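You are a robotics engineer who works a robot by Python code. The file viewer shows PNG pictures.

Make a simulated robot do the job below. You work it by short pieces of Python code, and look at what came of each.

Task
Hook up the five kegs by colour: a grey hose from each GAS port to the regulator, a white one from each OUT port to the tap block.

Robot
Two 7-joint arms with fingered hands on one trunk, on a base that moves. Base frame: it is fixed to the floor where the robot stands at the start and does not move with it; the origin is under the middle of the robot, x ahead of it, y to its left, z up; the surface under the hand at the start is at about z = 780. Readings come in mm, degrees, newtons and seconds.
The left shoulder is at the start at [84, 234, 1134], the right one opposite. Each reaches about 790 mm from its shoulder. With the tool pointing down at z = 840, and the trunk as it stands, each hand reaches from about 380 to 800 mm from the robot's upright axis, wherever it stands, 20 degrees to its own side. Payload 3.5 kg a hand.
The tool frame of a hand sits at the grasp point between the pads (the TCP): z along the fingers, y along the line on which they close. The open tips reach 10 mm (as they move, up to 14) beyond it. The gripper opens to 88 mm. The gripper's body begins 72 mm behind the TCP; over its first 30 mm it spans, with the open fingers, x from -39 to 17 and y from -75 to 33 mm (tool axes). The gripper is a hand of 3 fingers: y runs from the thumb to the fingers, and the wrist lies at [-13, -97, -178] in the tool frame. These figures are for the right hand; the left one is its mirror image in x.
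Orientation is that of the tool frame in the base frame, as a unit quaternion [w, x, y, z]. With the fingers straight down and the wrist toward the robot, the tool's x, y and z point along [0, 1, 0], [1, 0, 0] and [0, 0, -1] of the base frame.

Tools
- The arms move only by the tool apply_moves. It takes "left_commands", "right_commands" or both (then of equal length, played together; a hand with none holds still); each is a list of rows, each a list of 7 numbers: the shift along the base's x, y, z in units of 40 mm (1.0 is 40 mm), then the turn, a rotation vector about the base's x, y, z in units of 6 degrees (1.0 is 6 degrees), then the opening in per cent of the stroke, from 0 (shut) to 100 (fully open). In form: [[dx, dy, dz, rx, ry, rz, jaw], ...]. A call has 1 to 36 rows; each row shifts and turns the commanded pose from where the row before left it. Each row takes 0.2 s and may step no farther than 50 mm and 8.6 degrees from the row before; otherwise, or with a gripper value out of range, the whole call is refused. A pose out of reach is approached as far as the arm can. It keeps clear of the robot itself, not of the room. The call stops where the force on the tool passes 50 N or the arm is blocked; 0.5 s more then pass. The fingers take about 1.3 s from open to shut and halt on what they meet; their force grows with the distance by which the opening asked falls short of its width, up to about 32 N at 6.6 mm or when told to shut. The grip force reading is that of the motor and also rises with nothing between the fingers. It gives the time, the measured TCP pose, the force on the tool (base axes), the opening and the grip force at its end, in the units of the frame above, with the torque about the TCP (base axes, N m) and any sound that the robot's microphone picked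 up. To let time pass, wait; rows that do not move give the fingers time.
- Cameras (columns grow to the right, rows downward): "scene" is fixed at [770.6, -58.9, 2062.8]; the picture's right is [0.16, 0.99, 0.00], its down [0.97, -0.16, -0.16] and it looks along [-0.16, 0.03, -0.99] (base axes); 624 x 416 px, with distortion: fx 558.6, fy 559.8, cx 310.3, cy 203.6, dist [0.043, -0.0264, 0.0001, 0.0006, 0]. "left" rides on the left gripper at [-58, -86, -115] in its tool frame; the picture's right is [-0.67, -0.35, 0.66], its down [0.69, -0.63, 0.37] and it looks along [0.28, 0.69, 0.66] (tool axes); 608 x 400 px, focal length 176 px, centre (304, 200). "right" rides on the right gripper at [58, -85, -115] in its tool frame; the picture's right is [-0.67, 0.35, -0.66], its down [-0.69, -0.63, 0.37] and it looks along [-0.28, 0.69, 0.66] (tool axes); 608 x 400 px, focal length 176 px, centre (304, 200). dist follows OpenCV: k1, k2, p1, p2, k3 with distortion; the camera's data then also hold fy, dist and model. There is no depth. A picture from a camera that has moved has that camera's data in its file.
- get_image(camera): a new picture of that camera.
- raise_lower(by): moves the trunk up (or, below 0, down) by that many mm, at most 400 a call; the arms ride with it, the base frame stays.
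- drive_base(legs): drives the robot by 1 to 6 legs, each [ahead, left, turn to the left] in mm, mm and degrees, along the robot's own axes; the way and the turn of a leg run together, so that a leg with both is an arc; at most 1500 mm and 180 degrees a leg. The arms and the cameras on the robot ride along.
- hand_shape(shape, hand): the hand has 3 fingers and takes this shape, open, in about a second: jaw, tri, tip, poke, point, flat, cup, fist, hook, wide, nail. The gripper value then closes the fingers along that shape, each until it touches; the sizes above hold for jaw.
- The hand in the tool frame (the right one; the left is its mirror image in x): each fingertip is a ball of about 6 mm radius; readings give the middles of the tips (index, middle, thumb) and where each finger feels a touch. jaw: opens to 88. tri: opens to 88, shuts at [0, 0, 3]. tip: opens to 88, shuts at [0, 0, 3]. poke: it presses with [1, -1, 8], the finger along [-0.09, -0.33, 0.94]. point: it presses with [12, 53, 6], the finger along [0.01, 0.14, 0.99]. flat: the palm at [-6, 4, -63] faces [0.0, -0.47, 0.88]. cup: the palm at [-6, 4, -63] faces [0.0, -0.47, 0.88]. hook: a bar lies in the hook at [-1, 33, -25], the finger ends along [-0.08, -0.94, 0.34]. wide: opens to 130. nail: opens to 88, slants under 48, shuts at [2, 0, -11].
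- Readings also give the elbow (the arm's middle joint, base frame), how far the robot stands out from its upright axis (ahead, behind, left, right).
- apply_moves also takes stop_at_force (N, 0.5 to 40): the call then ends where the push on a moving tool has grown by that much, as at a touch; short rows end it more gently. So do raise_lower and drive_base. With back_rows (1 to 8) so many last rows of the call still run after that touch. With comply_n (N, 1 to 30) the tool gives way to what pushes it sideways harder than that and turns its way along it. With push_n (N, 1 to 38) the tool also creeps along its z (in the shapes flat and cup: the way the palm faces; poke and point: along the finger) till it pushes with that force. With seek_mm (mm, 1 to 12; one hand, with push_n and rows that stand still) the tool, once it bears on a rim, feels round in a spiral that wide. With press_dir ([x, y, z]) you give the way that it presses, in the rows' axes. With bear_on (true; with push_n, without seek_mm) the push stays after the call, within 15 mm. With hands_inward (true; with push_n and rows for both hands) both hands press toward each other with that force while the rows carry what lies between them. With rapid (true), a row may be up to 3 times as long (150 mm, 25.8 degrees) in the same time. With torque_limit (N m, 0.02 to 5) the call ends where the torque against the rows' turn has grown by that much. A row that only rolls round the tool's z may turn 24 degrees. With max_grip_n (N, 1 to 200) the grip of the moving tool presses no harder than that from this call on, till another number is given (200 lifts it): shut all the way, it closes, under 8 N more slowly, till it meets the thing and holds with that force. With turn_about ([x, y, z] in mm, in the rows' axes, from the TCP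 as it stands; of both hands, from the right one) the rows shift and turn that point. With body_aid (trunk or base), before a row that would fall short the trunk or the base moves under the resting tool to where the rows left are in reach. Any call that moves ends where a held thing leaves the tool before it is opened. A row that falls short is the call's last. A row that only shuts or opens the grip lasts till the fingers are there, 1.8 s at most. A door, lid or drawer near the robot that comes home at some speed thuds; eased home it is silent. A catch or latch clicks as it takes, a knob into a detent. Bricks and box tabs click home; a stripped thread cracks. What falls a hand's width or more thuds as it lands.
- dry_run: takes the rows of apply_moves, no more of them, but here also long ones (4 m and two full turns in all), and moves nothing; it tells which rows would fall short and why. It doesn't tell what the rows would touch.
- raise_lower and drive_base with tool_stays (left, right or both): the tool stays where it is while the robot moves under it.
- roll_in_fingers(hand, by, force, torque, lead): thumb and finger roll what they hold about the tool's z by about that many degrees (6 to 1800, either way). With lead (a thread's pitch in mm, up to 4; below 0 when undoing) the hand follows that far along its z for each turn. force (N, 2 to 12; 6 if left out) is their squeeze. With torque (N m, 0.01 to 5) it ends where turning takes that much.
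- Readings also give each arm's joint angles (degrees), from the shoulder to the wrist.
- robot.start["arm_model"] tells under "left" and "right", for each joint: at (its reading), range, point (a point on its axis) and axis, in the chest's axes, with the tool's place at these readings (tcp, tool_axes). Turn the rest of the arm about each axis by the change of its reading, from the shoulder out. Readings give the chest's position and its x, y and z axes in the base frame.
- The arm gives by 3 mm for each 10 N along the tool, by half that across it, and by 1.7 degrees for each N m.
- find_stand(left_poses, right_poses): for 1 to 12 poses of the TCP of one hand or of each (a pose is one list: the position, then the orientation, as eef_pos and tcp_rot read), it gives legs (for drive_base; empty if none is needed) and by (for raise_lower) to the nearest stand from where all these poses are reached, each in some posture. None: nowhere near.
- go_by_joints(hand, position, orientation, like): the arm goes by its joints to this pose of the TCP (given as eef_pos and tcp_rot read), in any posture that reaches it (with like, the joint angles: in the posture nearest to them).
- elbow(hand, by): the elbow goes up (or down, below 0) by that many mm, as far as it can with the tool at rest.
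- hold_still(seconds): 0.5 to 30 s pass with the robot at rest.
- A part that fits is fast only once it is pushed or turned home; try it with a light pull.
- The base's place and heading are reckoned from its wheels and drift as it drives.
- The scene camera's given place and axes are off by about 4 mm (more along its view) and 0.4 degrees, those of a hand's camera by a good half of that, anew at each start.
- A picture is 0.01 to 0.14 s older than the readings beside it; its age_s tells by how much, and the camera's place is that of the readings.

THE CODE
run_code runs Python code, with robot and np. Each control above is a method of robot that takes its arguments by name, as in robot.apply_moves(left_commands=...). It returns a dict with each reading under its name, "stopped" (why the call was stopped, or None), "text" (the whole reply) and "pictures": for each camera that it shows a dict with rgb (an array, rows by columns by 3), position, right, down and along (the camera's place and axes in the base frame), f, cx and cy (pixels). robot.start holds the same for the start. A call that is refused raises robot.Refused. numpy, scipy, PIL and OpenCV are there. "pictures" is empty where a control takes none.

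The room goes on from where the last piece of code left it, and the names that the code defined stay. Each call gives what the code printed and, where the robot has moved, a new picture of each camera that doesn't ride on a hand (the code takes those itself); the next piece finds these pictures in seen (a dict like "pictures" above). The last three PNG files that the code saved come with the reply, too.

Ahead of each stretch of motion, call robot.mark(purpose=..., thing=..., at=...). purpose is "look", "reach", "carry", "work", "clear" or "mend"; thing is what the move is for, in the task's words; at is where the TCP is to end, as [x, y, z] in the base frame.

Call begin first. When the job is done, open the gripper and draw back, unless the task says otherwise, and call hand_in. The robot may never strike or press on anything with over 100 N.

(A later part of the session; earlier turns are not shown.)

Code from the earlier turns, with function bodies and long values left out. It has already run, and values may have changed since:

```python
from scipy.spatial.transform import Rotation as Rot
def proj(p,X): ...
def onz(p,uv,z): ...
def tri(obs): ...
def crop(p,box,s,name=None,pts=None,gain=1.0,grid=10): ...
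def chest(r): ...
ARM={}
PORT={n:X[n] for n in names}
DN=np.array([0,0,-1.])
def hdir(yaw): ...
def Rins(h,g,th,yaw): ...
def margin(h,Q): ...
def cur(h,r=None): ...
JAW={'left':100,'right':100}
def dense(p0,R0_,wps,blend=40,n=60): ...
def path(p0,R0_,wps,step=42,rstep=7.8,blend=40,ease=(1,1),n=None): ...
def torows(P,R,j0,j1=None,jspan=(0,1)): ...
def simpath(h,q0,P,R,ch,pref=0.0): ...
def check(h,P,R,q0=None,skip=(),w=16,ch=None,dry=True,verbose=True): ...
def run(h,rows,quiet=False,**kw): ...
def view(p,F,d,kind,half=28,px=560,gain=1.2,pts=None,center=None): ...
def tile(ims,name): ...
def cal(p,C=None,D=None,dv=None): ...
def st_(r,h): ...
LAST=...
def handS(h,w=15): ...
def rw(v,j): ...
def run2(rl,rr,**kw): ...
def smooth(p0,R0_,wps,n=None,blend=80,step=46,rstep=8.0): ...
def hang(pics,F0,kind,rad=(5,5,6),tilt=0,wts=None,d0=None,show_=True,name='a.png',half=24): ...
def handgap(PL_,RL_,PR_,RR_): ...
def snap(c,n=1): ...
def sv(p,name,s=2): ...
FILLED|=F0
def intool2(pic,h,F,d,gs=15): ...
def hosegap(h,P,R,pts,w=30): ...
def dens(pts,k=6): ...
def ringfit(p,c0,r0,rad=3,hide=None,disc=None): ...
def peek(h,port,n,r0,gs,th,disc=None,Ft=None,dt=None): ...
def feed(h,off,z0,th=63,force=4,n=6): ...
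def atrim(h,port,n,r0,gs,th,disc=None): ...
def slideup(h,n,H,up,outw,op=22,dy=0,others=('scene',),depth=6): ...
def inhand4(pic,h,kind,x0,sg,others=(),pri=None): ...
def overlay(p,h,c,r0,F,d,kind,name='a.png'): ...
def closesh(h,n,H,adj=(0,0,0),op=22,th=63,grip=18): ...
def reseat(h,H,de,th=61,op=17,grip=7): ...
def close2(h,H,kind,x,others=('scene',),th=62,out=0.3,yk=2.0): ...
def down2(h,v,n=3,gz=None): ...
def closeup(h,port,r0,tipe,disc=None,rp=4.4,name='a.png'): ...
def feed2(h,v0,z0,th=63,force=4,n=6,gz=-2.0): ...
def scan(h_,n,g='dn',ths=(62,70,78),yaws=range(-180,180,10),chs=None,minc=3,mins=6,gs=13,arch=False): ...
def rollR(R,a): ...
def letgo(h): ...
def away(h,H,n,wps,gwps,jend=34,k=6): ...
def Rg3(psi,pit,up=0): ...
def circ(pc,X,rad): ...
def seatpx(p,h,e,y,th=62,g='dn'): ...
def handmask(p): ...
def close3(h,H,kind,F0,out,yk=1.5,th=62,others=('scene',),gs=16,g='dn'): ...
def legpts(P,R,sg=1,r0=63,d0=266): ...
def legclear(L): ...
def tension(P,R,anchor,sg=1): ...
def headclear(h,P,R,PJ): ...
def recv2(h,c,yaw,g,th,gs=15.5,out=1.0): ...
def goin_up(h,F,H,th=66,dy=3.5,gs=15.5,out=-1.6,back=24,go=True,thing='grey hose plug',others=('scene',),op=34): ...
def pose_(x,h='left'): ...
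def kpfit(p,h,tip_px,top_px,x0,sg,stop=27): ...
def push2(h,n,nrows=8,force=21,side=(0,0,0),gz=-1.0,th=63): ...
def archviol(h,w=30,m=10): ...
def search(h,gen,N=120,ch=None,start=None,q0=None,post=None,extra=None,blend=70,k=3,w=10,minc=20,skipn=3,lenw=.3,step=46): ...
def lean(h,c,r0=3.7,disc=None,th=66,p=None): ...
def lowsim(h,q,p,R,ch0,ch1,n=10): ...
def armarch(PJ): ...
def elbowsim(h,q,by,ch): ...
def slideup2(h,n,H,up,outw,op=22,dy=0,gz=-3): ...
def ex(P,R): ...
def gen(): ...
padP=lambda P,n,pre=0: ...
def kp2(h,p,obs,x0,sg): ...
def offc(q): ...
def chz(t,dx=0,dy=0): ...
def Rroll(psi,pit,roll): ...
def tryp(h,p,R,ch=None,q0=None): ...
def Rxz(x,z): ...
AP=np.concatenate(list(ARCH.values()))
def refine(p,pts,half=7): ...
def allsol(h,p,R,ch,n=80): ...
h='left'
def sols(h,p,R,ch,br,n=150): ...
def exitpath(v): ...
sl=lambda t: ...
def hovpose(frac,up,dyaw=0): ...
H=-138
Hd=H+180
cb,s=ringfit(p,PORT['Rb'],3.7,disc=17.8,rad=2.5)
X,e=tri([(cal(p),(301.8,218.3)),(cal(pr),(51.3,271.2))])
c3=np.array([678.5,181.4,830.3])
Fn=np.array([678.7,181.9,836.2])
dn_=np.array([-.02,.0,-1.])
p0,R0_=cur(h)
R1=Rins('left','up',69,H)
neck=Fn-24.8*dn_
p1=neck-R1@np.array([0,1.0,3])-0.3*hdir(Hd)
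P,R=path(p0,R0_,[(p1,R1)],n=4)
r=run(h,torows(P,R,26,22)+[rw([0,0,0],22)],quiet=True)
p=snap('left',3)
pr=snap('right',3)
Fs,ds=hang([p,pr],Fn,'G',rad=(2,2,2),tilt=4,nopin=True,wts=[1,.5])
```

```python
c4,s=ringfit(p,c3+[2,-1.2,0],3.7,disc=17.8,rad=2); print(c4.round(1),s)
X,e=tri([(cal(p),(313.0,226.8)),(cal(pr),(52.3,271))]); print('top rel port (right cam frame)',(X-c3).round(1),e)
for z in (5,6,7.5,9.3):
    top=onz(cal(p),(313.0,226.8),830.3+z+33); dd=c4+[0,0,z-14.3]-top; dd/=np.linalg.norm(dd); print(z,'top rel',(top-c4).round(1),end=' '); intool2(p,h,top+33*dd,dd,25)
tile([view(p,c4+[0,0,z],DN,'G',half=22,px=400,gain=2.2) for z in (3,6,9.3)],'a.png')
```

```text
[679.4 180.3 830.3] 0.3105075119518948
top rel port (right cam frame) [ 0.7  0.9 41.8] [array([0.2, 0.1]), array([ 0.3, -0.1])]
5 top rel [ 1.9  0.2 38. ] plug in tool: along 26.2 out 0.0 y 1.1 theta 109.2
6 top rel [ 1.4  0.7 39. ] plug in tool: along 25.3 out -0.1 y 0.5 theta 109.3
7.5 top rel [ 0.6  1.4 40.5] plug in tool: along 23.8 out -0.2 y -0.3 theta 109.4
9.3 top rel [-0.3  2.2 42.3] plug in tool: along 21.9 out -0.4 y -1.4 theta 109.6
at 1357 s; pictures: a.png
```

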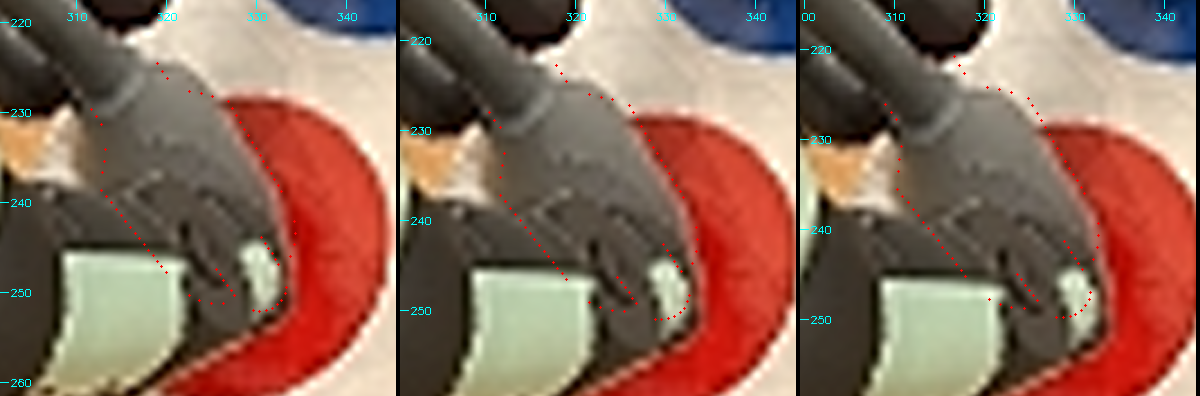

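```python
import inspect
print(h,H,Hd,cur('left'),cur('right'),JAW)
```

```text
left -138 42 (array([681.3, 181.6, 864.4]), array([[ 0.7,  0.7, -0.3],
       [ 0.6, -0.7, -0.2],
       [-0.4, -0. , -0.9]])) (array([ 716.9,  157.7, 1067.3]), array([[-0.5,  0.7,  0.6],
       [ 0.8,  0.6, -0.1],
       [-0.4,  0.4, -0.8]])) {'left': 22, 'right': 0}
at 1357 s; pictures: none, as the robot has not moved
```

```python
robot.mark(purpose='work',thing='push the grey hose plug home into the red regulator port',at=[680.0,181.0,857.0])
ok=closesh(h,'Rr',Hd,adj=(0,0,0),op=22,th=110,grip=18); print(ok, LAST['left_force'], LAST['right_force'])
```

```text
t 1358.3 None pos [681.1, 181.4, 864.9] F [-0.4, 0.5, 2.2] w 5.2 gf 12.5 touch [[-2.2, 5.6, 4.3], [7.3, 6.7, 7.6], [1.4, -6.3, 2.8]] 
t 1358.3 gf 12.5 w 5.2 centre [-1.7  0.5] ridges -3.4 3.3 tips y [ 9.7  8.8 -8.8]
TCP over port 34.6
True [-0.4, 0.5, 2.2] [0.3, 0.6, 0.6]
at 1358 s; pictures: scene, b.png
```

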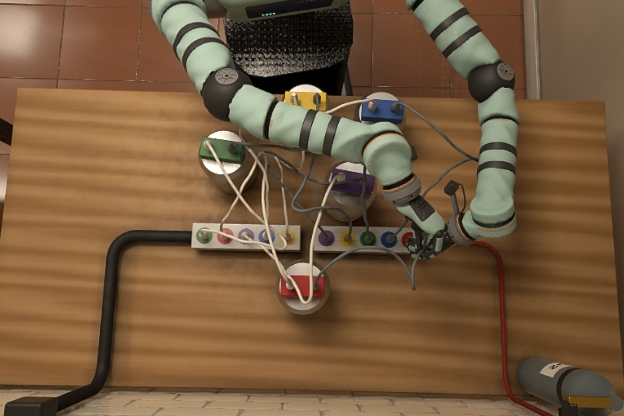

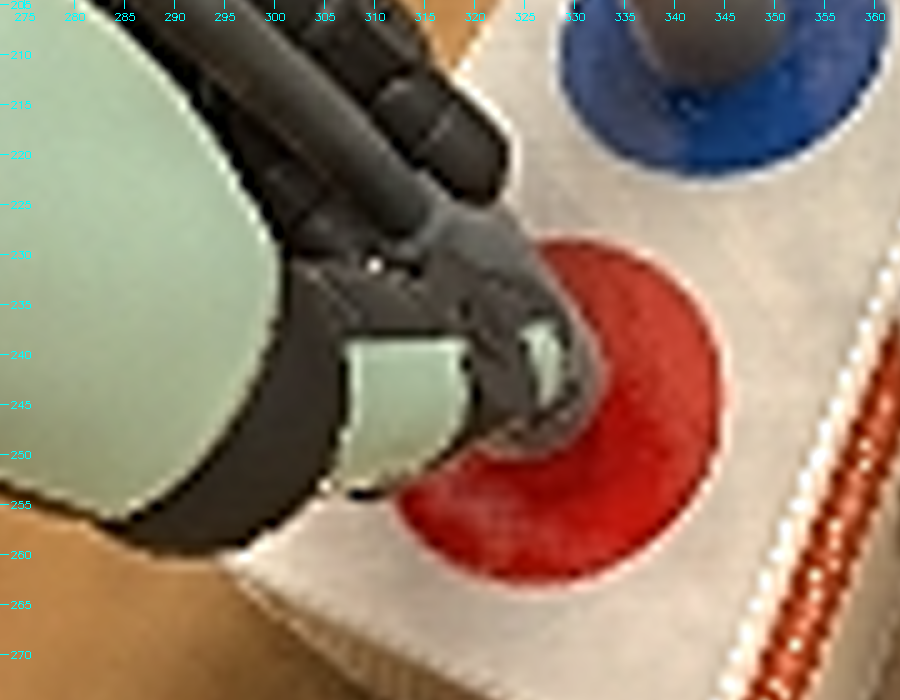

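```python
r=push2(h,'Rr',7,21,side=(-1,-0.5,0),gz=-0.7,th=110); print(r.get('sound'), r['text'][:600])
```

```text
t 1360.4 stopped in row 7 (left hand): the force on the tool changed by as much as was asked; the commanded pose now lies on the row's line, as far along as the tool got pos [678.3, 181.1, 858.6] F [-4.0, -0.7, 6.0] w 5.6 gf 18.7 touch [[-2.9, 3.8, 1.8], [8.9, 9.4, 5.3], [2.4, -3.8, 2.8]] snap
went 6.3 TCP over port 28.3 [[-6.0, 3.6, 2.1], [9.4, 12.1, 5.1], [1.0, -8.3, 1.2]]
None t: 1360.4
left_eef_pos: [678.3, 181.1, 858.6]
left_tcp_rot: [0.068, 0.918, 0.35, -0.171]
left_force: [-4.0, -0.7, 6.0]
left_ft_torque: [0.04, -0.02, -0.03]
left_grip_width: 5.6
left_grip_force: 18.7
left_shape: jaw
left_fingertips: [[-6.0, 3.6, 2.1], [9.4, 12.1, 5.1], [1.0, -8.3, 1.2]]
left_touch: [[-2.9, 3.8, 1.8], [8.9, 9.4, 5.3], [2.4, -3.8, 2.8]]
left_joint angles: [86.6, 51.3, -42.5, 58.6, 131.4, -91.1, 6.5]
left_elbow: [394.3, 376.3, 967.2]
right_eef_pos: [715.0, 155.7, 1061.7]
right_tcp_rot: [0.293, 0.431, 0.847, 0.107]
right_force: [-0.3, 0.4, 0.6]
right_ft_torque: [0.02, 0.0, 0.07]
ri
at 1360 s; pictures: scene, b.png
```

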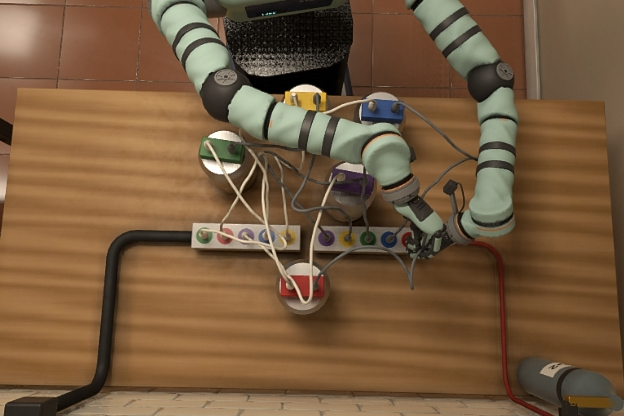

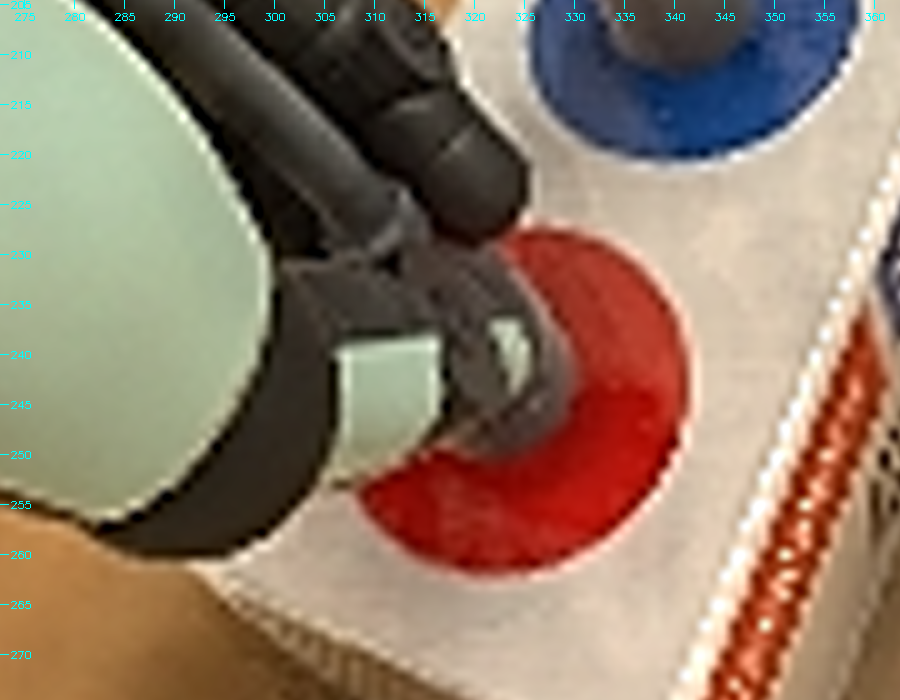

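```python
FILLED.add('Rr')
robot.mark(purpose='clear',thing='grey hose plug in the red regulator port',at=[678.0,181.0,861.0])
letgo('left')
pl=snap('left',2); pr=snap('right',2)
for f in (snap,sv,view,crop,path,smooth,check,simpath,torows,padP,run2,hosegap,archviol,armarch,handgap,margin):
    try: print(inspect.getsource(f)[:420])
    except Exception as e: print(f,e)
```

```text
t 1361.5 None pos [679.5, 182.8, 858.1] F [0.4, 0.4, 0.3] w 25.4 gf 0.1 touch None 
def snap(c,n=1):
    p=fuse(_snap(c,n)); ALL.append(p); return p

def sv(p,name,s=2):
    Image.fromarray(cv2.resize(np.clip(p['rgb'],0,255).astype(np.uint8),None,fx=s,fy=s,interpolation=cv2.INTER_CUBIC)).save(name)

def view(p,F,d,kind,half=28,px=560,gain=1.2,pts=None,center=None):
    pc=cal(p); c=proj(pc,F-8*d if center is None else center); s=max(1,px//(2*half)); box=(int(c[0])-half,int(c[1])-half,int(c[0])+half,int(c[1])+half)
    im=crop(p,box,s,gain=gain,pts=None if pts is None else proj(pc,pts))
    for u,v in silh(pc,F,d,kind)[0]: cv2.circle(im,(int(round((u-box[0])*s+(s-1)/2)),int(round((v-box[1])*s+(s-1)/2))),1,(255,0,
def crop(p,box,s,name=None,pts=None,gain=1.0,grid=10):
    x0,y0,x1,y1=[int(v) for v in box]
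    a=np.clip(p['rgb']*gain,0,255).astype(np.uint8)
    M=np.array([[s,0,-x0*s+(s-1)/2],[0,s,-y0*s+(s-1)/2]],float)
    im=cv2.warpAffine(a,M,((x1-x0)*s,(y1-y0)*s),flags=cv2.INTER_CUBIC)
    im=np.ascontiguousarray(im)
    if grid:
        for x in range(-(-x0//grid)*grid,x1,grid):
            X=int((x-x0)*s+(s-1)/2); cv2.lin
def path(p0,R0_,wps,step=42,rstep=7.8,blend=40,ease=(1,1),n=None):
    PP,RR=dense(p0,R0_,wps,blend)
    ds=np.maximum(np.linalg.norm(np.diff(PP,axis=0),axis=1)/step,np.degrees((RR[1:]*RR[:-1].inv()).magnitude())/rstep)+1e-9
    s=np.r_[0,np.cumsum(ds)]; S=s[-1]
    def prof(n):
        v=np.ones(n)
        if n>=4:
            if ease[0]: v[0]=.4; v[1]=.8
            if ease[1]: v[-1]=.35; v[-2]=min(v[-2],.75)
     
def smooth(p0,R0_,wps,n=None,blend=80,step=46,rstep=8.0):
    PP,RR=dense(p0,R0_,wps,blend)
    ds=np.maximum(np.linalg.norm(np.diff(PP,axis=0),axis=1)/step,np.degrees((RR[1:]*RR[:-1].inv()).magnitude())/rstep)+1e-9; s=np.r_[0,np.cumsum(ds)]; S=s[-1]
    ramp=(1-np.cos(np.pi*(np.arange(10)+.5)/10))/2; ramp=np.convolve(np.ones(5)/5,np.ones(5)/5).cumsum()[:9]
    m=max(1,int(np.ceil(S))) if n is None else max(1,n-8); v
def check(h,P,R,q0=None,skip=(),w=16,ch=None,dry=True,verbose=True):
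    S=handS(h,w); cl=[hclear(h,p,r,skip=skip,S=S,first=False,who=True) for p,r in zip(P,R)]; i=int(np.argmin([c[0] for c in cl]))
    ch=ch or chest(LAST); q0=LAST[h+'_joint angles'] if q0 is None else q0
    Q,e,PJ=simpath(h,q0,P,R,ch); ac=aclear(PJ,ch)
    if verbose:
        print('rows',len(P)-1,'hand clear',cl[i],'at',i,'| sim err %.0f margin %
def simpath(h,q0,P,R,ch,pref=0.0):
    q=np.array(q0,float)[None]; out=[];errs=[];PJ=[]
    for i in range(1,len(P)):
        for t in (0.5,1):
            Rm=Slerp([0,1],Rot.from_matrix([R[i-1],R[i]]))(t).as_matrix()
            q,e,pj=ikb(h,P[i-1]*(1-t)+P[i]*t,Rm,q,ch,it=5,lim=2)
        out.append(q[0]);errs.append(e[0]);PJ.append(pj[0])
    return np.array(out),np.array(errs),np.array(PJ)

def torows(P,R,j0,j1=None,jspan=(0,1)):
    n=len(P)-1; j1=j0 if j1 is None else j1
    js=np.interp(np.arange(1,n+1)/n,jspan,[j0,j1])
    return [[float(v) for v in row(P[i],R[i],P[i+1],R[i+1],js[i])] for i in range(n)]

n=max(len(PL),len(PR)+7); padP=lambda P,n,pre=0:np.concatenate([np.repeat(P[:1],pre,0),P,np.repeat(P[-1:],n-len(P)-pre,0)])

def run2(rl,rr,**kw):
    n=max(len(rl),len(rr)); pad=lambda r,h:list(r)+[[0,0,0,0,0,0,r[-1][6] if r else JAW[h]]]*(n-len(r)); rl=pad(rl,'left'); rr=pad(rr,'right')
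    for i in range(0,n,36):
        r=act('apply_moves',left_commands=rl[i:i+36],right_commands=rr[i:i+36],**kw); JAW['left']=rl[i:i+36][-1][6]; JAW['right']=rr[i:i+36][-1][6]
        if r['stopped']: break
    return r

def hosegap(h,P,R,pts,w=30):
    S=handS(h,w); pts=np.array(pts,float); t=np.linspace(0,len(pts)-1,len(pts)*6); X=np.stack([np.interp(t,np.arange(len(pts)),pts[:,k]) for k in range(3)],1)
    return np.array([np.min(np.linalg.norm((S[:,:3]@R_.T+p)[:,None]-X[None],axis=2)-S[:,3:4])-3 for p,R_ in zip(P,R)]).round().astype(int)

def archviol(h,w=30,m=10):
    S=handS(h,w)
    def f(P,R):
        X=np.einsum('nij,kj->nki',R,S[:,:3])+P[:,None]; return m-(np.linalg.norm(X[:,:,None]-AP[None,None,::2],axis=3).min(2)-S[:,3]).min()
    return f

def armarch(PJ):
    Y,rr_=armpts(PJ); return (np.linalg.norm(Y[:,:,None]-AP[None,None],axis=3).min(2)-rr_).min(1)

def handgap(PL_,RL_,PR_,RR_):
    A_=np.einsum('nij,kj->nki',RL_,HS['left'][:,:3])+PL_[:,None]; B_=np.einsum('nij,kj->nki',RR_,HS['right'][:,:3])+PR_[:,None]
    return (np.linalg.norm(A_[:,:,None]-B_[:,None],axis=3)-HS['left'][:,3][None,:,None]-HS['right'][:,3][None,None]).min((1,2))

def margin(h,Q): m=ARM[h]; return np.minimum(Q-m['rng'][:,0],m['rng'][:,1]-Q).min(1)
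at 1361 s; pictures: scene
```

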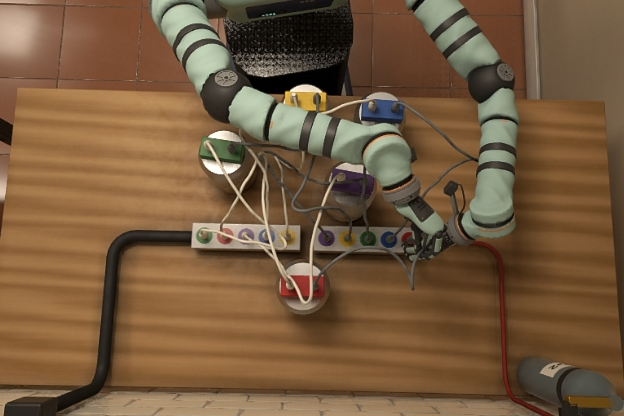

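```python
sv(pl,'a.png',2); sv(pr,'b.png',2)
ps=snap('scene',3); crop(ps,(370,130,540,310),5,'c.png',gain=1.3,grid=20)
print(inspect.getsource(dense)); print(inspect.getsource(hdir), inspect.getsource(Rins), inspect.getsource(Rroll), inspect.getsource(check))
print(LAST['left_joint angles'],LAST['right_joint angles'], ARM['left']['rng'])
```

```text
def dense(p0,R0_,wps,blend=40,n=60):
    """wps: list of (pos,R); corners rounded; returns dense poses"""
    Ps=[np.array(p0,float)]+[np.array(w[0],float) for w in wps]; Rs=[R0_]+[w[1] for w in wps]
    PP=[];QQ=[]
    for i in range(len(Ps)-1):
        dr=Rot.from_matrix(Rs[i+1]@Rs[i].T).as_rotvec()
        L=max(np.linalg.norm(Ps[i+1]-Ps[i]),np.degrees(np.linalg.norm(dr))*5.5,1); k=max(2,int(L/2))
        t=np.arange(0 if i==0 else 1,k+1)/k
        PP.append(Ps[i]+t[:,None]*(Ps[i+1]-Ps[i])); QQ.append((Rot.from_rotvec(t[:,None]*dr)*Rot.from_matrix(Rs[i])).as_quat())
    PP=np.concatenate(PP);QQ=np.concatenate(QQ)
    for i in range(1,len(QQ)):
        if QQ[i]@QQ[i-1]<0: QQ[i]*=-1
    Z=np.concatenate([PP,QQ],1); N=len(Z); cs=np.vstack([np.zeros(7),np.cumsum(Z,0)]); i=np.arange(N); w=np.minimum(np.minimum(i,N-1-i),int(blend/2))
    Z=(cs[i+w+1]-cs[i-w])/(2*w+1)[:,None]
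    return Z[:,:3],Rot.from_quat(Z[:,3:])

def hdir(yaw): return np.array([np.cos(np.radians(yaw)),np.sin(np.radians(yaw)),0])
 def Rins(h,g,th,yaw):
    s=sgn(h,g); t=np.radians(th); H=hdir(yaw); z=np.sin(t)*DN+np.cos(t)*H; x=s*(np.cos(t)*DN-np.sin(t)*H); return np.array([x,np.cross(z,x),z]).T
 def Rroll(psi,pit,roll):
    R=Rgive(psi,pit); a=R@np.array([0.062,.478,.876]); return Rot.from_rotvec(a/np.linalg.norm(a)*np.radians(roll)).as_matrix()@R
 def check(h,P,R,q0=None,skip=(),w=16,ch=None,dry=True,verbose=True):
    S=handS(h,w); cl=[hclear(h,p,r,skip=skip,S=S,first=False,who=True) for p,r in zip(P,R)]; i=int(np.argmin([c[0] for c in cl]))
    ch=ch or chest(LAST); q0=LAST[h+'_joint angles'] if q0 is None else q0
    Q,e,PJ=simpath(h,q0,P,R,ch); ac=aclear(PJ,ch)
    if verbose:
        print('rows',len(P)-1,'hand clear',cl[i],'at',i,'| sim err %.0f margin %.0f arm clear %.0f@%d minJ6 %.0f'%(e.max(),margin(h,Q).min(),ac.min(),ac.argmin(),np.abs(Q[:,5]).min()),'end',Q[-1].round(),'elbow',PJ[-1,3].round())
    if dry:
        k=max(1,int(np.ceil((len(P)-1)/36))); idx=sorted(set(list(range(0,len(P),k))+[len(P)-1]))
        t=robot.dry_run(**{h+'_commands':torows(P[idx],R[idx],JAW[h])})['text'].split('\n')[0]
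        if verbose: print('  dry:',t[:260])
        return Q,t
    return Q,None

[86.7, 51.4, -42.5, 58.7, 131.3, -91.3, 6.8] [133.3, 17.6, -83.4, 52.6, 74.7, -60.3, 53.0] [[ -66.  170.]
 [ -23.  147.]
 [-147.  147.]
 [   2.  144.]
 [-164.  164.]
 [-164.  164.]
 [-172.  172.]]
at 1361 s; pictures: a.png, b.png, c.png
```

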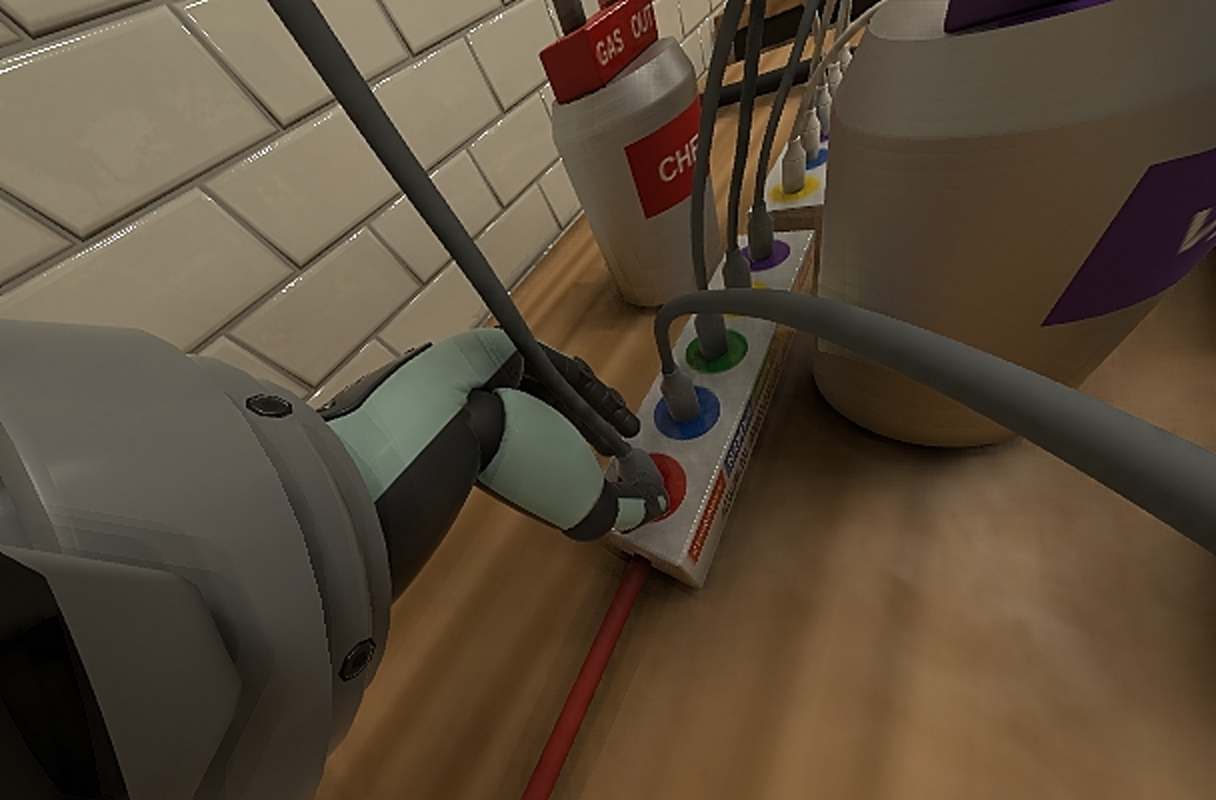

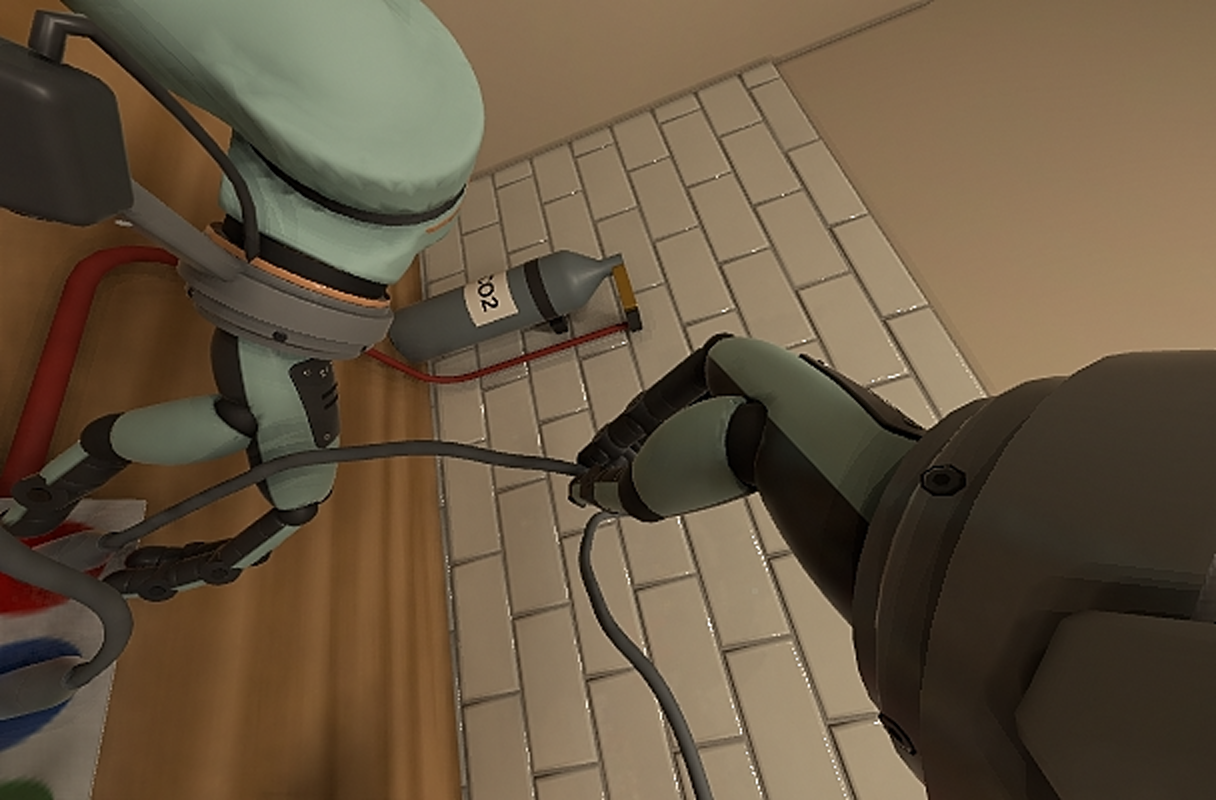

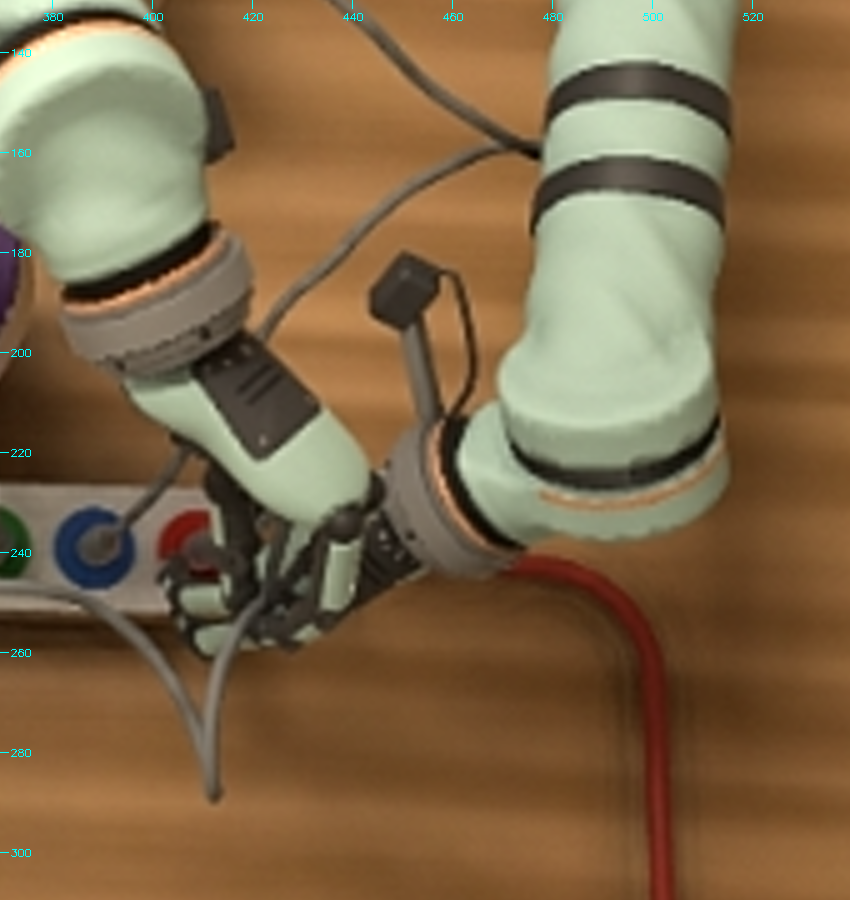

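```python
p0,R0=cur('left'); pr0,Rr0=cur('right')
G3pts=[(425,170,1010),(440,180,1050),(470,205,1054),(530,290,1020),(580,356,991),(600,270,985),(625,206,954),(660,150,900),(671,135,865)]
G4pts=[(679,180,865),(682,180,920),(700,170,1000),(715,156,1062)]
for wps in ([((706,207,872),Rins('left','up',69,-136)),((700,262,945),Rins('left','up',66,-122)),((660,335,1090),Rins('left','up',60,-100)),((590,390,1190),Rins('left','up',55,-75))],
            [((704,206,874),Rins('left','up',69,-136)),((690,250,950),Rins('left','up',66,-122)),((660,310,1090),Rins('left','up',60,-100)),((600,370,1190),Rins('left','up',55,-70))],
            [((704,206,874),Rins('left','up',69,-134)),((695,262,950),Rins('left','up',62,-112)),((665,330,1090),Rins('left','up',52,-80)),((600,380,1190),Rins('left','up',45,-50))]):
    P,R=smooth(p0,R0,wps,step=36,blend=40)
    Q,t=check('left',P,R,w=30)
    print(' G3',hosegap('left',P,R,G3pts)); print(' G4',hosegap('left',P,R,G4pts))
    print(' hands',handgap(P,R,np.repeat(pr0[None],len(P),0),np.repeat(Rr0[None],len(P),0)).round())
    print(Q[::3].round())
```

```text
rows 20 hand clear (10.5, 'plugRr', [-2.0, -26.0, -16.0]) at 0 | sim err 0 margin 26 arm clear 101@3 minJ6 92 end [ 115.   90.  -46.   69.  135. -106.   75.] elbow [ 268.  483. 1122.]
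  dry: every row is in reach
 G3 [ -1   0   1   4  13  25  42  63  63  61  64  77  96 114 130 147 162 172 178 182 183]
 G4 [ 11  10  10  11  18  27  39  54  71  90 110 134 159 185 210 232 251 264 271 275 277]
 hands [100.  99.  99.  99. 100.  97.  92.  92.  97. 102. 108. 118. 131. 145. 161. 177. 192. 202. 209. 212. 213.]
[[  87.   50.  -43.   56.  131.  -92.    6.]
 [  90.   49.  -42.   48.  132.  -95.    4.]
 [  94.   57.  -42.   49.  134.  -96.   14.]
 [  98.   68.  -42.   56.  137.  -98.   32.]
 [ 106.   78.  -44.   60.  138. -101.   50.]
 [ 112.   88.  -46.   68.  136. -103.   68.]
 [ 115.   90.  -46.   69.  135. -106.   75.]]
rows 20 hand clear (10.5, 'plugRr', [-2.0, -26.0, -16.0]) at 0 | sim err 0 margin 28 arm clear 102@3 minJ6 92 end [ 116.   89.  -48.   74.  130. -103.   83.] elbow [ 272.  480. 1124.]
  dry: every row is in reach
 G3 [ -1   0   1   5  13  25  43  54  50  52  59  77  98 118 131 146 159 168 174 177 178]
 G4 [ 11  10  10  11  16  22  31  42  57  75  95 117 141 167 192 215 233 246 253 257 258]
 hands [100.  99.  99.  99.  99.  93.  85.  80.  83.  86.  92.  99. 110. 124. 140. 157. 172. 182. 188. 191. 192.]
[[  87.   50.  -43.   56.  131.  -92.    6.]
 [  90.   50.  -42.   49.  132.  -94.    4.]
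 [  93.   58.  -42.   54.  134.  -94.   17.]
 [  98.   69.  -43.   61.  136.  -96.   36.]
 [ 106.   79.  -45.   66.  135.  -98.   56.]
 [ 113.   87.  -47.   73.  131. -100.   75.]
 [ 116.   89.  -48.   74.  130. -103.   82.]]
rows 20 hand clear (10.5, 'plugRr', [-2.0, -26.0, -16.0]) at 0 | sim err 0 margin 33 arm clear 105@2 minJ6 82 end [111.  96. -46.  88. 116. -93. 107.] elbow [ 239.  499. 1116.]
  dry: every row is in reach
 G3 [ -1   0   1   5  13  25  41  60  56  56  63  78 100 119 133 148 161 170 176 179 180]
 G4 [ 11  10  10  11  18  27  38  52  70  90 112 136 162 187 210 230 246 256 263 266 267]
 hands [100.  99.  99.  99. 100.  97.  93.  96. 104. 110. 114. 122. 131. 143. 158. 172. 184. 193. 198. 201. 202.]
[[ 87.  51. -43.  56. 131. -92.   6.]
 [ 90.  50. -43.  51. 131. -93.   6.]
 [ 90.  60. -42.  58. 131. -89.  22.]
 [ 93.  75. -43.  69. 129. -83.  47.]
 [100.  87. -45.  78. 124. -83.  74.]
 [107.  95. -46.  87. 118. -88.  98.]
 [111.  96. -46.  88. 116. -93. 106.]]
at 1361 s; pictures: scene
```

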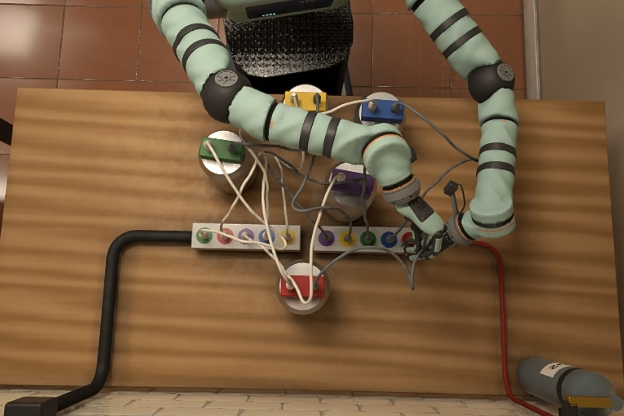

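```python
wps=[((706,207,872),Rins('left','up',69,-136)),((700,262,945),Rins('left','up',66,-122)),((660,335,1090),Rins('left','up',60,-100)),((590,390,1190),Rins('left','up',55,-75))]
P,R=smooth(p0,R0,wps,step=36,blend=40)
robot.mark(purpose='clear',thing='grey hose plug in the red regulator port',at=[590.0,390.0,1190.0])
r=run('left',torows(P,R,30,100,(0.4,0.85)),quiet=True); st_(r,'left'); print(r['left_joint angles'],r['right_force'])
pl=snap('left',2); pr=snap('right',2); sv(pl,'a.png',2); sv(pr,'b.png',2)
```

```text
t 1366.0 None pos [589.9, 390.1, 1191.4] F [0.0, -0.3, -0.3] w 87.6 gf 0.1 touch None 
[112.3, 89.2, -43.5, 69.6, 134.6, -107.2, 76.1] [0.8, -0.6, 0.1]
at 1366 s; pictures: scene, a.png, b.png
```

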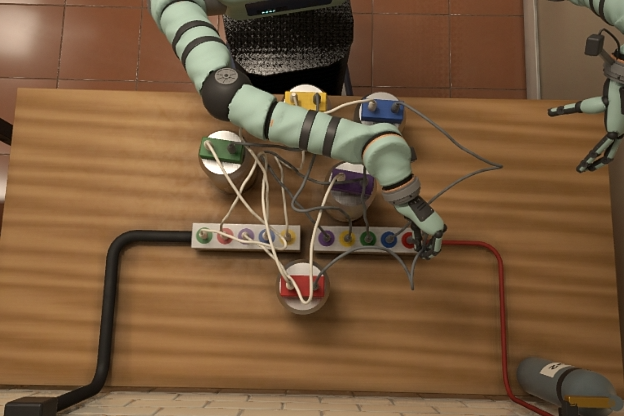

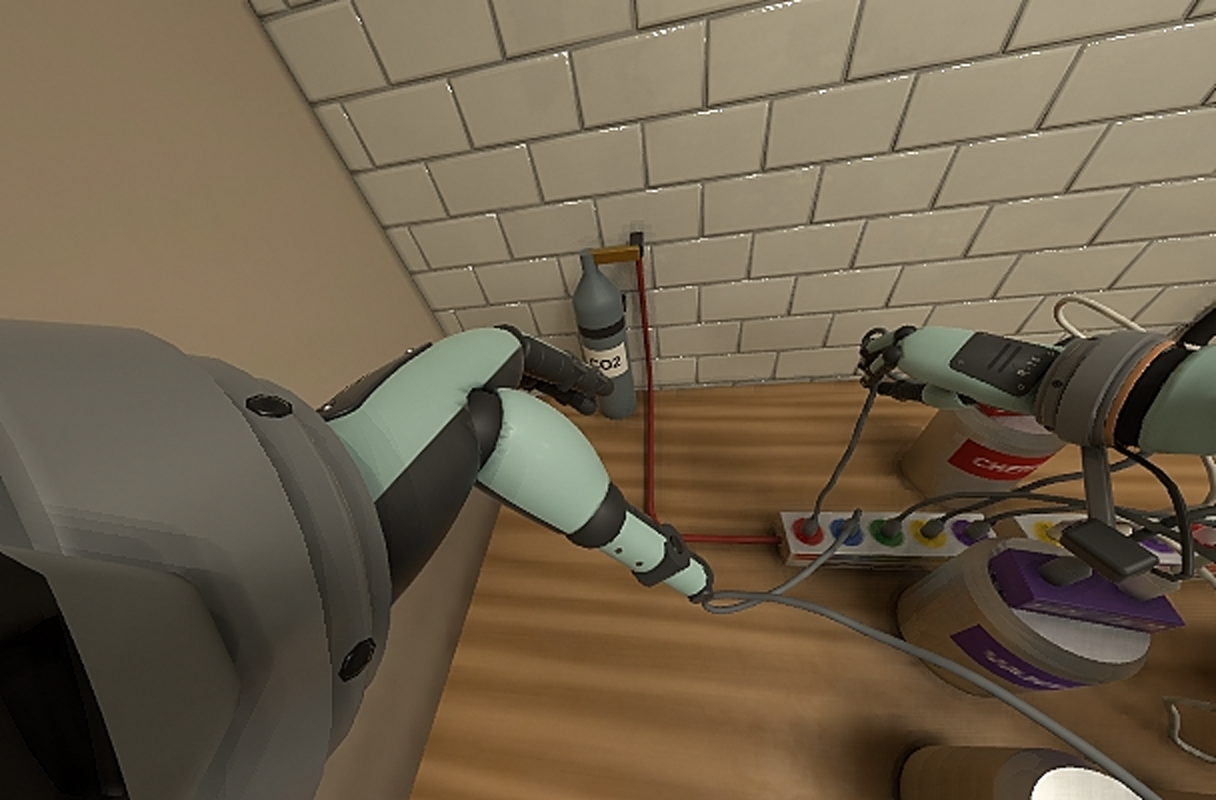

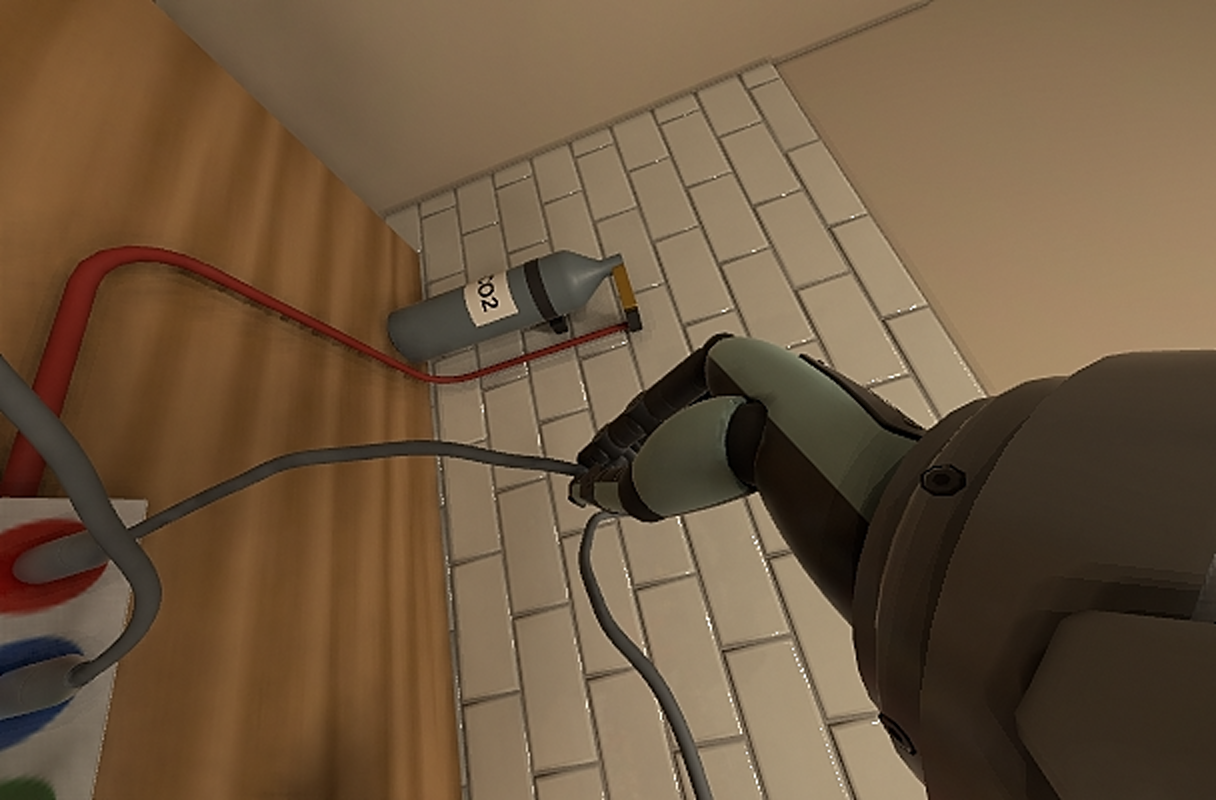

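```python
pr0,Rr0=cur('right'); print(pr0,Rr0.round(2))
G4b=[(679,180,865),(682,180,920),(700,170,1000),(715,156,1062),(745,145,1095),(790,135,1095),(750,120,1060),(715,60,1060),(735,-20,1050),(747,-45,1010)]
for wps in ([((690,158,1135),Rr0),((640,140,1235),Rroll(10,35,-20)),((540,20,1280),Rroll(5,45,-10)),((500,-120,1280),Rroll(0,50,0))],
            [((690,158,1135),Rr0),((640,140,1235),Rr0),((500,-40,1280),Rins('right','up',65,10))]):
    P,R=smooth(pr0,Rr0,wps,step=40,blend=50)
    Q,t=check('right',P,R,w=88)
    Q,e,PJ=simpath('right',LAST['right_joint angles'],P,R,chest(LAST))
    print(' G3',hosegap('right',P,R,G3pts,88)); print(' G4',hosegap('right',P,R,G4b,88)); print(' arm-arch',armarch(PJ).round())
    print(Q[::3].round()); print(R[-1].round(2), P[-1]+R[-1]@np.array([58,-85,-115]), R[-1]@np.array([-.28,.69,.66]))
```

```text
[ 716.1  156.7 1061. ] [[-0.5  0.7  0.6]
 [ 0.8  0.6 -0.1]
 [-0.4  0.4 -0.8]]
rows 21 hand clear (82.2, 'plugpG', [60.0, -89.0, -119.0]) at 0 | sim err 0 margin 11 arm clear 49@4 minJ6 59 end [ 159.   75.  -80.  119.   93. -102.  110.] elbow [ 257. -405. 1242.]
  dry: every row is in reach
 G3 [ 90  90  90  92  96 105 119 139 163 187 204 216 232 249 267 284 300 313 322 328 331 332]
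 G4 [ 25  25  25  25  29  43  66  96 130 163 192 218 240 263 282 297 309 318 325 329 331 331]
 arm-arch [  3.   6.  11.  20.  34.  51.  71.  94. 117. 138. 159. 179. 197. 210. 218. 225. 229. 233. 235. 236. 237.]
[[ 132.   17.  -84.   51.   74.  -59.   52.]
 [ 134.   17.  -82.   51.   77.  -61.   51.]
 [ 141.   19.  -79.   52.   83.  -70.   54.]
 [ 150.   31.  -79.   69.   86.  -83.   76.]
 [ 156.   49.  -80.   96.   89.  -96.   98.]
 [ 158.   66.  -81.  112.   92. -101.  108.]
 [ 159.   74.  -80.  118.   93. -102.  110.]]
[[ 0.   0.6  0.8]
 [ 1.   0.  -0. ]
 [-0.   0.8 -0.6]] [ 357.3  -62.  1288.8] [ 0.9 -0.3  0.1]
rows 28 hand clear (82.2, 'plugpG', [60.0, -89.0, -119.0]) at 0 | sim err 87 margin 2 arm clear 49@5 minJ6 59 end [ 168.   23. -109.   35.  162. -150.  170.] elbow [ 278. -142. 1282.]
  dry: right hand would fall short: row 22, 23, 24, 25, 26 (row 22: joint 1, 7 at its end (1 is at the shoulder); short by 5.0 mm and 2.0 degrees; the last pose is in reach with the trunk moved by 50.0 mm; with body_aid the robot looks for a place from which the rows
 G3 [ 90  90  90  92  96 105 121 144 172 201 210 214 214 214 216 218 222 226 231 237 244 251 259 266 272 276 279 280 280]
 G4 [ 25  25  25  25  29  43  67  97 130 163 174 181 190 200 212 224 231 239 248 258 269 279 288 294 299 302 304 305 306]
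 arm-arch [  3.   6.  11.  20.  34.  52.  72.  94. 115. 128. 139. 149. 159. 168. 177. 187. 197. 206. 214. 216. 216. 213. 207. 207. 207. 207. 207. 207.]
[[ 132.   17.  -84.   51.   74.  -59.   52.]
 [ 134.   17.  -82.   51.   77.  -61.   51.]
 [ 141.   19.  -78.   50.   86.  -69.   47.]
 [ 150.   24.  -78.   54.   93.  -84.   63.]
 [ 155.   27.  -83.   61.  100. -100.   95.]
 [ 161.   27.  -90.   61.  116. -117.  122.]
 [ 168.   27. -100.   58.  137. -130.  147.]
 [ 168.   26. -101.   48.  157. -149.  170.]
 [ 168.   23. -108.   36.  162. -150.  170.]
 [ 168.   23. -109.   35.  162. -150.  170.]]
[[ 0.9  0.2  0.4]
 [ 0.2 -1.   0.1]
 [ 0.4 -0.  -0.9]] [ 489.1   44.4 1408.7] [ 0.1 -0.7 -0.7]
at 1366 s; pictures: scene
```

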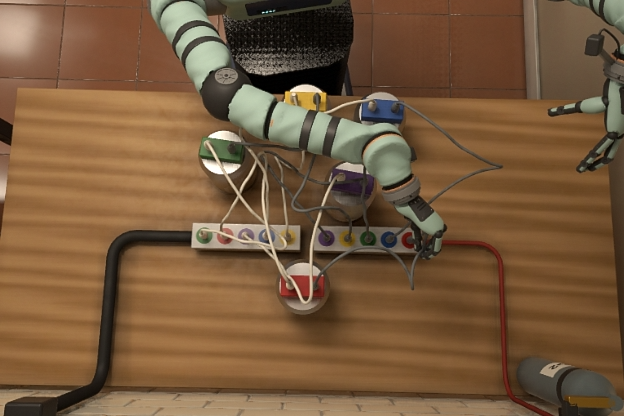

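```python
for wps in ([((690,158,1135),Rr0),((640,130,1220),Rroll(10,33,-20)),((560,-60,1245),Rroll(10,28,-10)),((480,-340,1200),Rroll(20,20,0))],
            [((690,158,1135),Rr0),((640,130,1215),Rroll(10,33,-20)),((560,-60,1235),Rroll(5,30,-10)),((490,-350,1190),Rroll(10,25,0))],
            [((690,158,1135),Rr0),((640,130,1215),Rroll(15,33,-20)),((560,-60,1235),Rroll(20,28,-10)),((480,-360,1170),Rroll(40,20,0))]):
    P,R=smooth(pr0,Rr0,wps,step=42,blend=50)
    Q,t=check('right',P,R,w=88)
    Q,e,PJ=simpath('right',LAST['right_joint angles'],P,R,chest(LAST))
    S=handS('right',88); X=np.einsum('nij,kj->nki',R,S[:,:3])+P[:,None]
    print(' hand-arch',(np.linalg.norm(X[:,:,None]-AP[None,None,::2],axis=3).min(2)-S[:,3]).min(1).round()); print(' arm-arch',armarch(PJ).round())
    print(Q[::4].round()); print(P[-1]+R[-1]@np.array([58,-85,-115]), R[-1]@np.array([-.28,.69,.66]))
```

```text
rows 25 hand clear (82.2, 'plugpG', [60.0, -89.0, -119.0]) at 0 | sim err 0 margin 21 arm clear 49@4 minJ6 59 end [139. 109. -70. 103. 136. -91.  41.] elbow [ 166. -511. 1133.]
  dry: every row is in reach
 hand-arch [ 52.  53.  57.  65.  73.  85. 104. 113. 122. 126. 120. 117. 113. 113. 115. 118. 120. 133. 148. 159. 172. 185. 194. 200. 203. 204.]
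 arm-arch [  3.   6.  12.  21.  35.  54.  76. 100. 122. 140. 157. 176. 193. 209. 223. 238. 248. 257. 265. 271. 276. 279. 281. 282. 282.]
[[132.  17. -84.  51.  74. -59.  52.]
 [136.  18. -81.  51.  80. -64.  50.]
 [147.  30. -78.  65.  89. -82.  69.]
 [149.  58. -76.  93. 103. -91.  78.]
 [144.  86. -71. 107. 117. -90.  66.]
 [140. 105. -70. 105. 132. -89.  46.]
 [139. 109. -70. 103. 136. -91.  41.]]
[ 348.1 -326.3 1279. ] [ 0.9  0.  -0.4]
rows 25 hand clear (82.2, 'plugpG', [60.0, -89.0, -119.0]) at 0 | sim err 0 margin 20 arm clear 49@4 minJ6 59 end [142. 112. -75. 111. 123. -84.  50.] elbow [ 152. -515. 1124.]
  dry: every row is in reach
 hand-arch [ 52.  53.  57.  65.  73.  85. 104. 112. 119. 121. 114. 109. 104. 102. 104. 106. 110. 125. 136. 148. 162. 176. 186. 192. 195. 197.]
 arm-arch [  3.   6.  12.  21.  35.  54.  77. 100. 122. 141. 156. 175. 188. 203. 212. 224. 237. 254. 269. 276. 281. 285. 286. 287. 288.]
[[132.  17. -84.  51.  74. -59.  52.]
 [136.  18. -81.  51.  80. -64.  51.]
 [147.  31. -79.  68.  89. -83.  72.]
 [150.  59. -79.  97. 101. -94.  86.]
 [146.  87. -75. 112. 110. -90.  76.]
 [142. 108. -74. 112. 120. -85.  56.]
 [142. 112. -75. 111. 123. -84.  50.]]
[ 356.2 -314.7 1258.3] [ 0.9 -0.1 -0.3]
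rows 25 hand clear (82.2, 'plugpG', [60.0, -89.0, -119.0]) at 0 | sim err 0 margin 8 arm clear 49@3 minJ6 59 end [126. 112. -67.  96. 156. -86.   8.] elbow [ 154. -515. 1123.]
  dry: every row is in reach
 hand-arch [ 52.  53.  57.  65.  74.  86. 103. 113. 120. 121. 111. 108. 106. 106. 107. 108. 117. 129. 140. 156. 165. 173. 180. 184. 187. 188.]
 arm-arch [  3.   6.  12.  21.  36.  55.  77. 100. 122. 139. 157. 176. 194. 209. 224. 241. 252. 262. 270. 277. 281. 283. 285. 285. 285.]
[[132.  17. -84.  51.  74. -59.  52.]
 [136.  18. -81.  51.  80. -64.  50.]
 [145.  35. -77.  71.  89. -77.  65.]
 [144.  64. -72.  97. 104. -82.  66.]
 [134.  93. -65. 106. 126. -78.  41.]
 [127. 110. -66.  99. 150. -82.  14.]
 [126. 112. -67.  96. 156. -86.   8.]]
[ 351.4 -392.2 1249. ] [ 0.8  0.3 -0.4]
at 1366 s; pictures: scene
```

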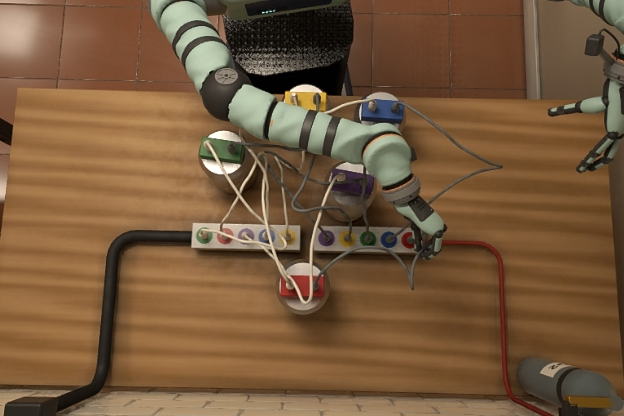

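```python
robot.mark(purpose='clear',thing='grey hose of the red keg',at=[480.0,-340.0,1200.0])
r=run('right',[rw([0,0,0],j) for j in (20,40,60,80,100,100)],quiet=True); st_(r,'right')
pr=snap('right',2); pl=snap('left',2); sv(pr,'a.png',2); crop(pl,(360,130,608,330),5,'b.png',gain=1.4,grid=20)
```

```text
t 1370.5 None pos [715.6, 154.4, 1061.1] F [0.0, -1.0, 0.2] w 87.6 gf 0.1 touch None
at 1370 s; pictures: scene, a.png, b.png
```

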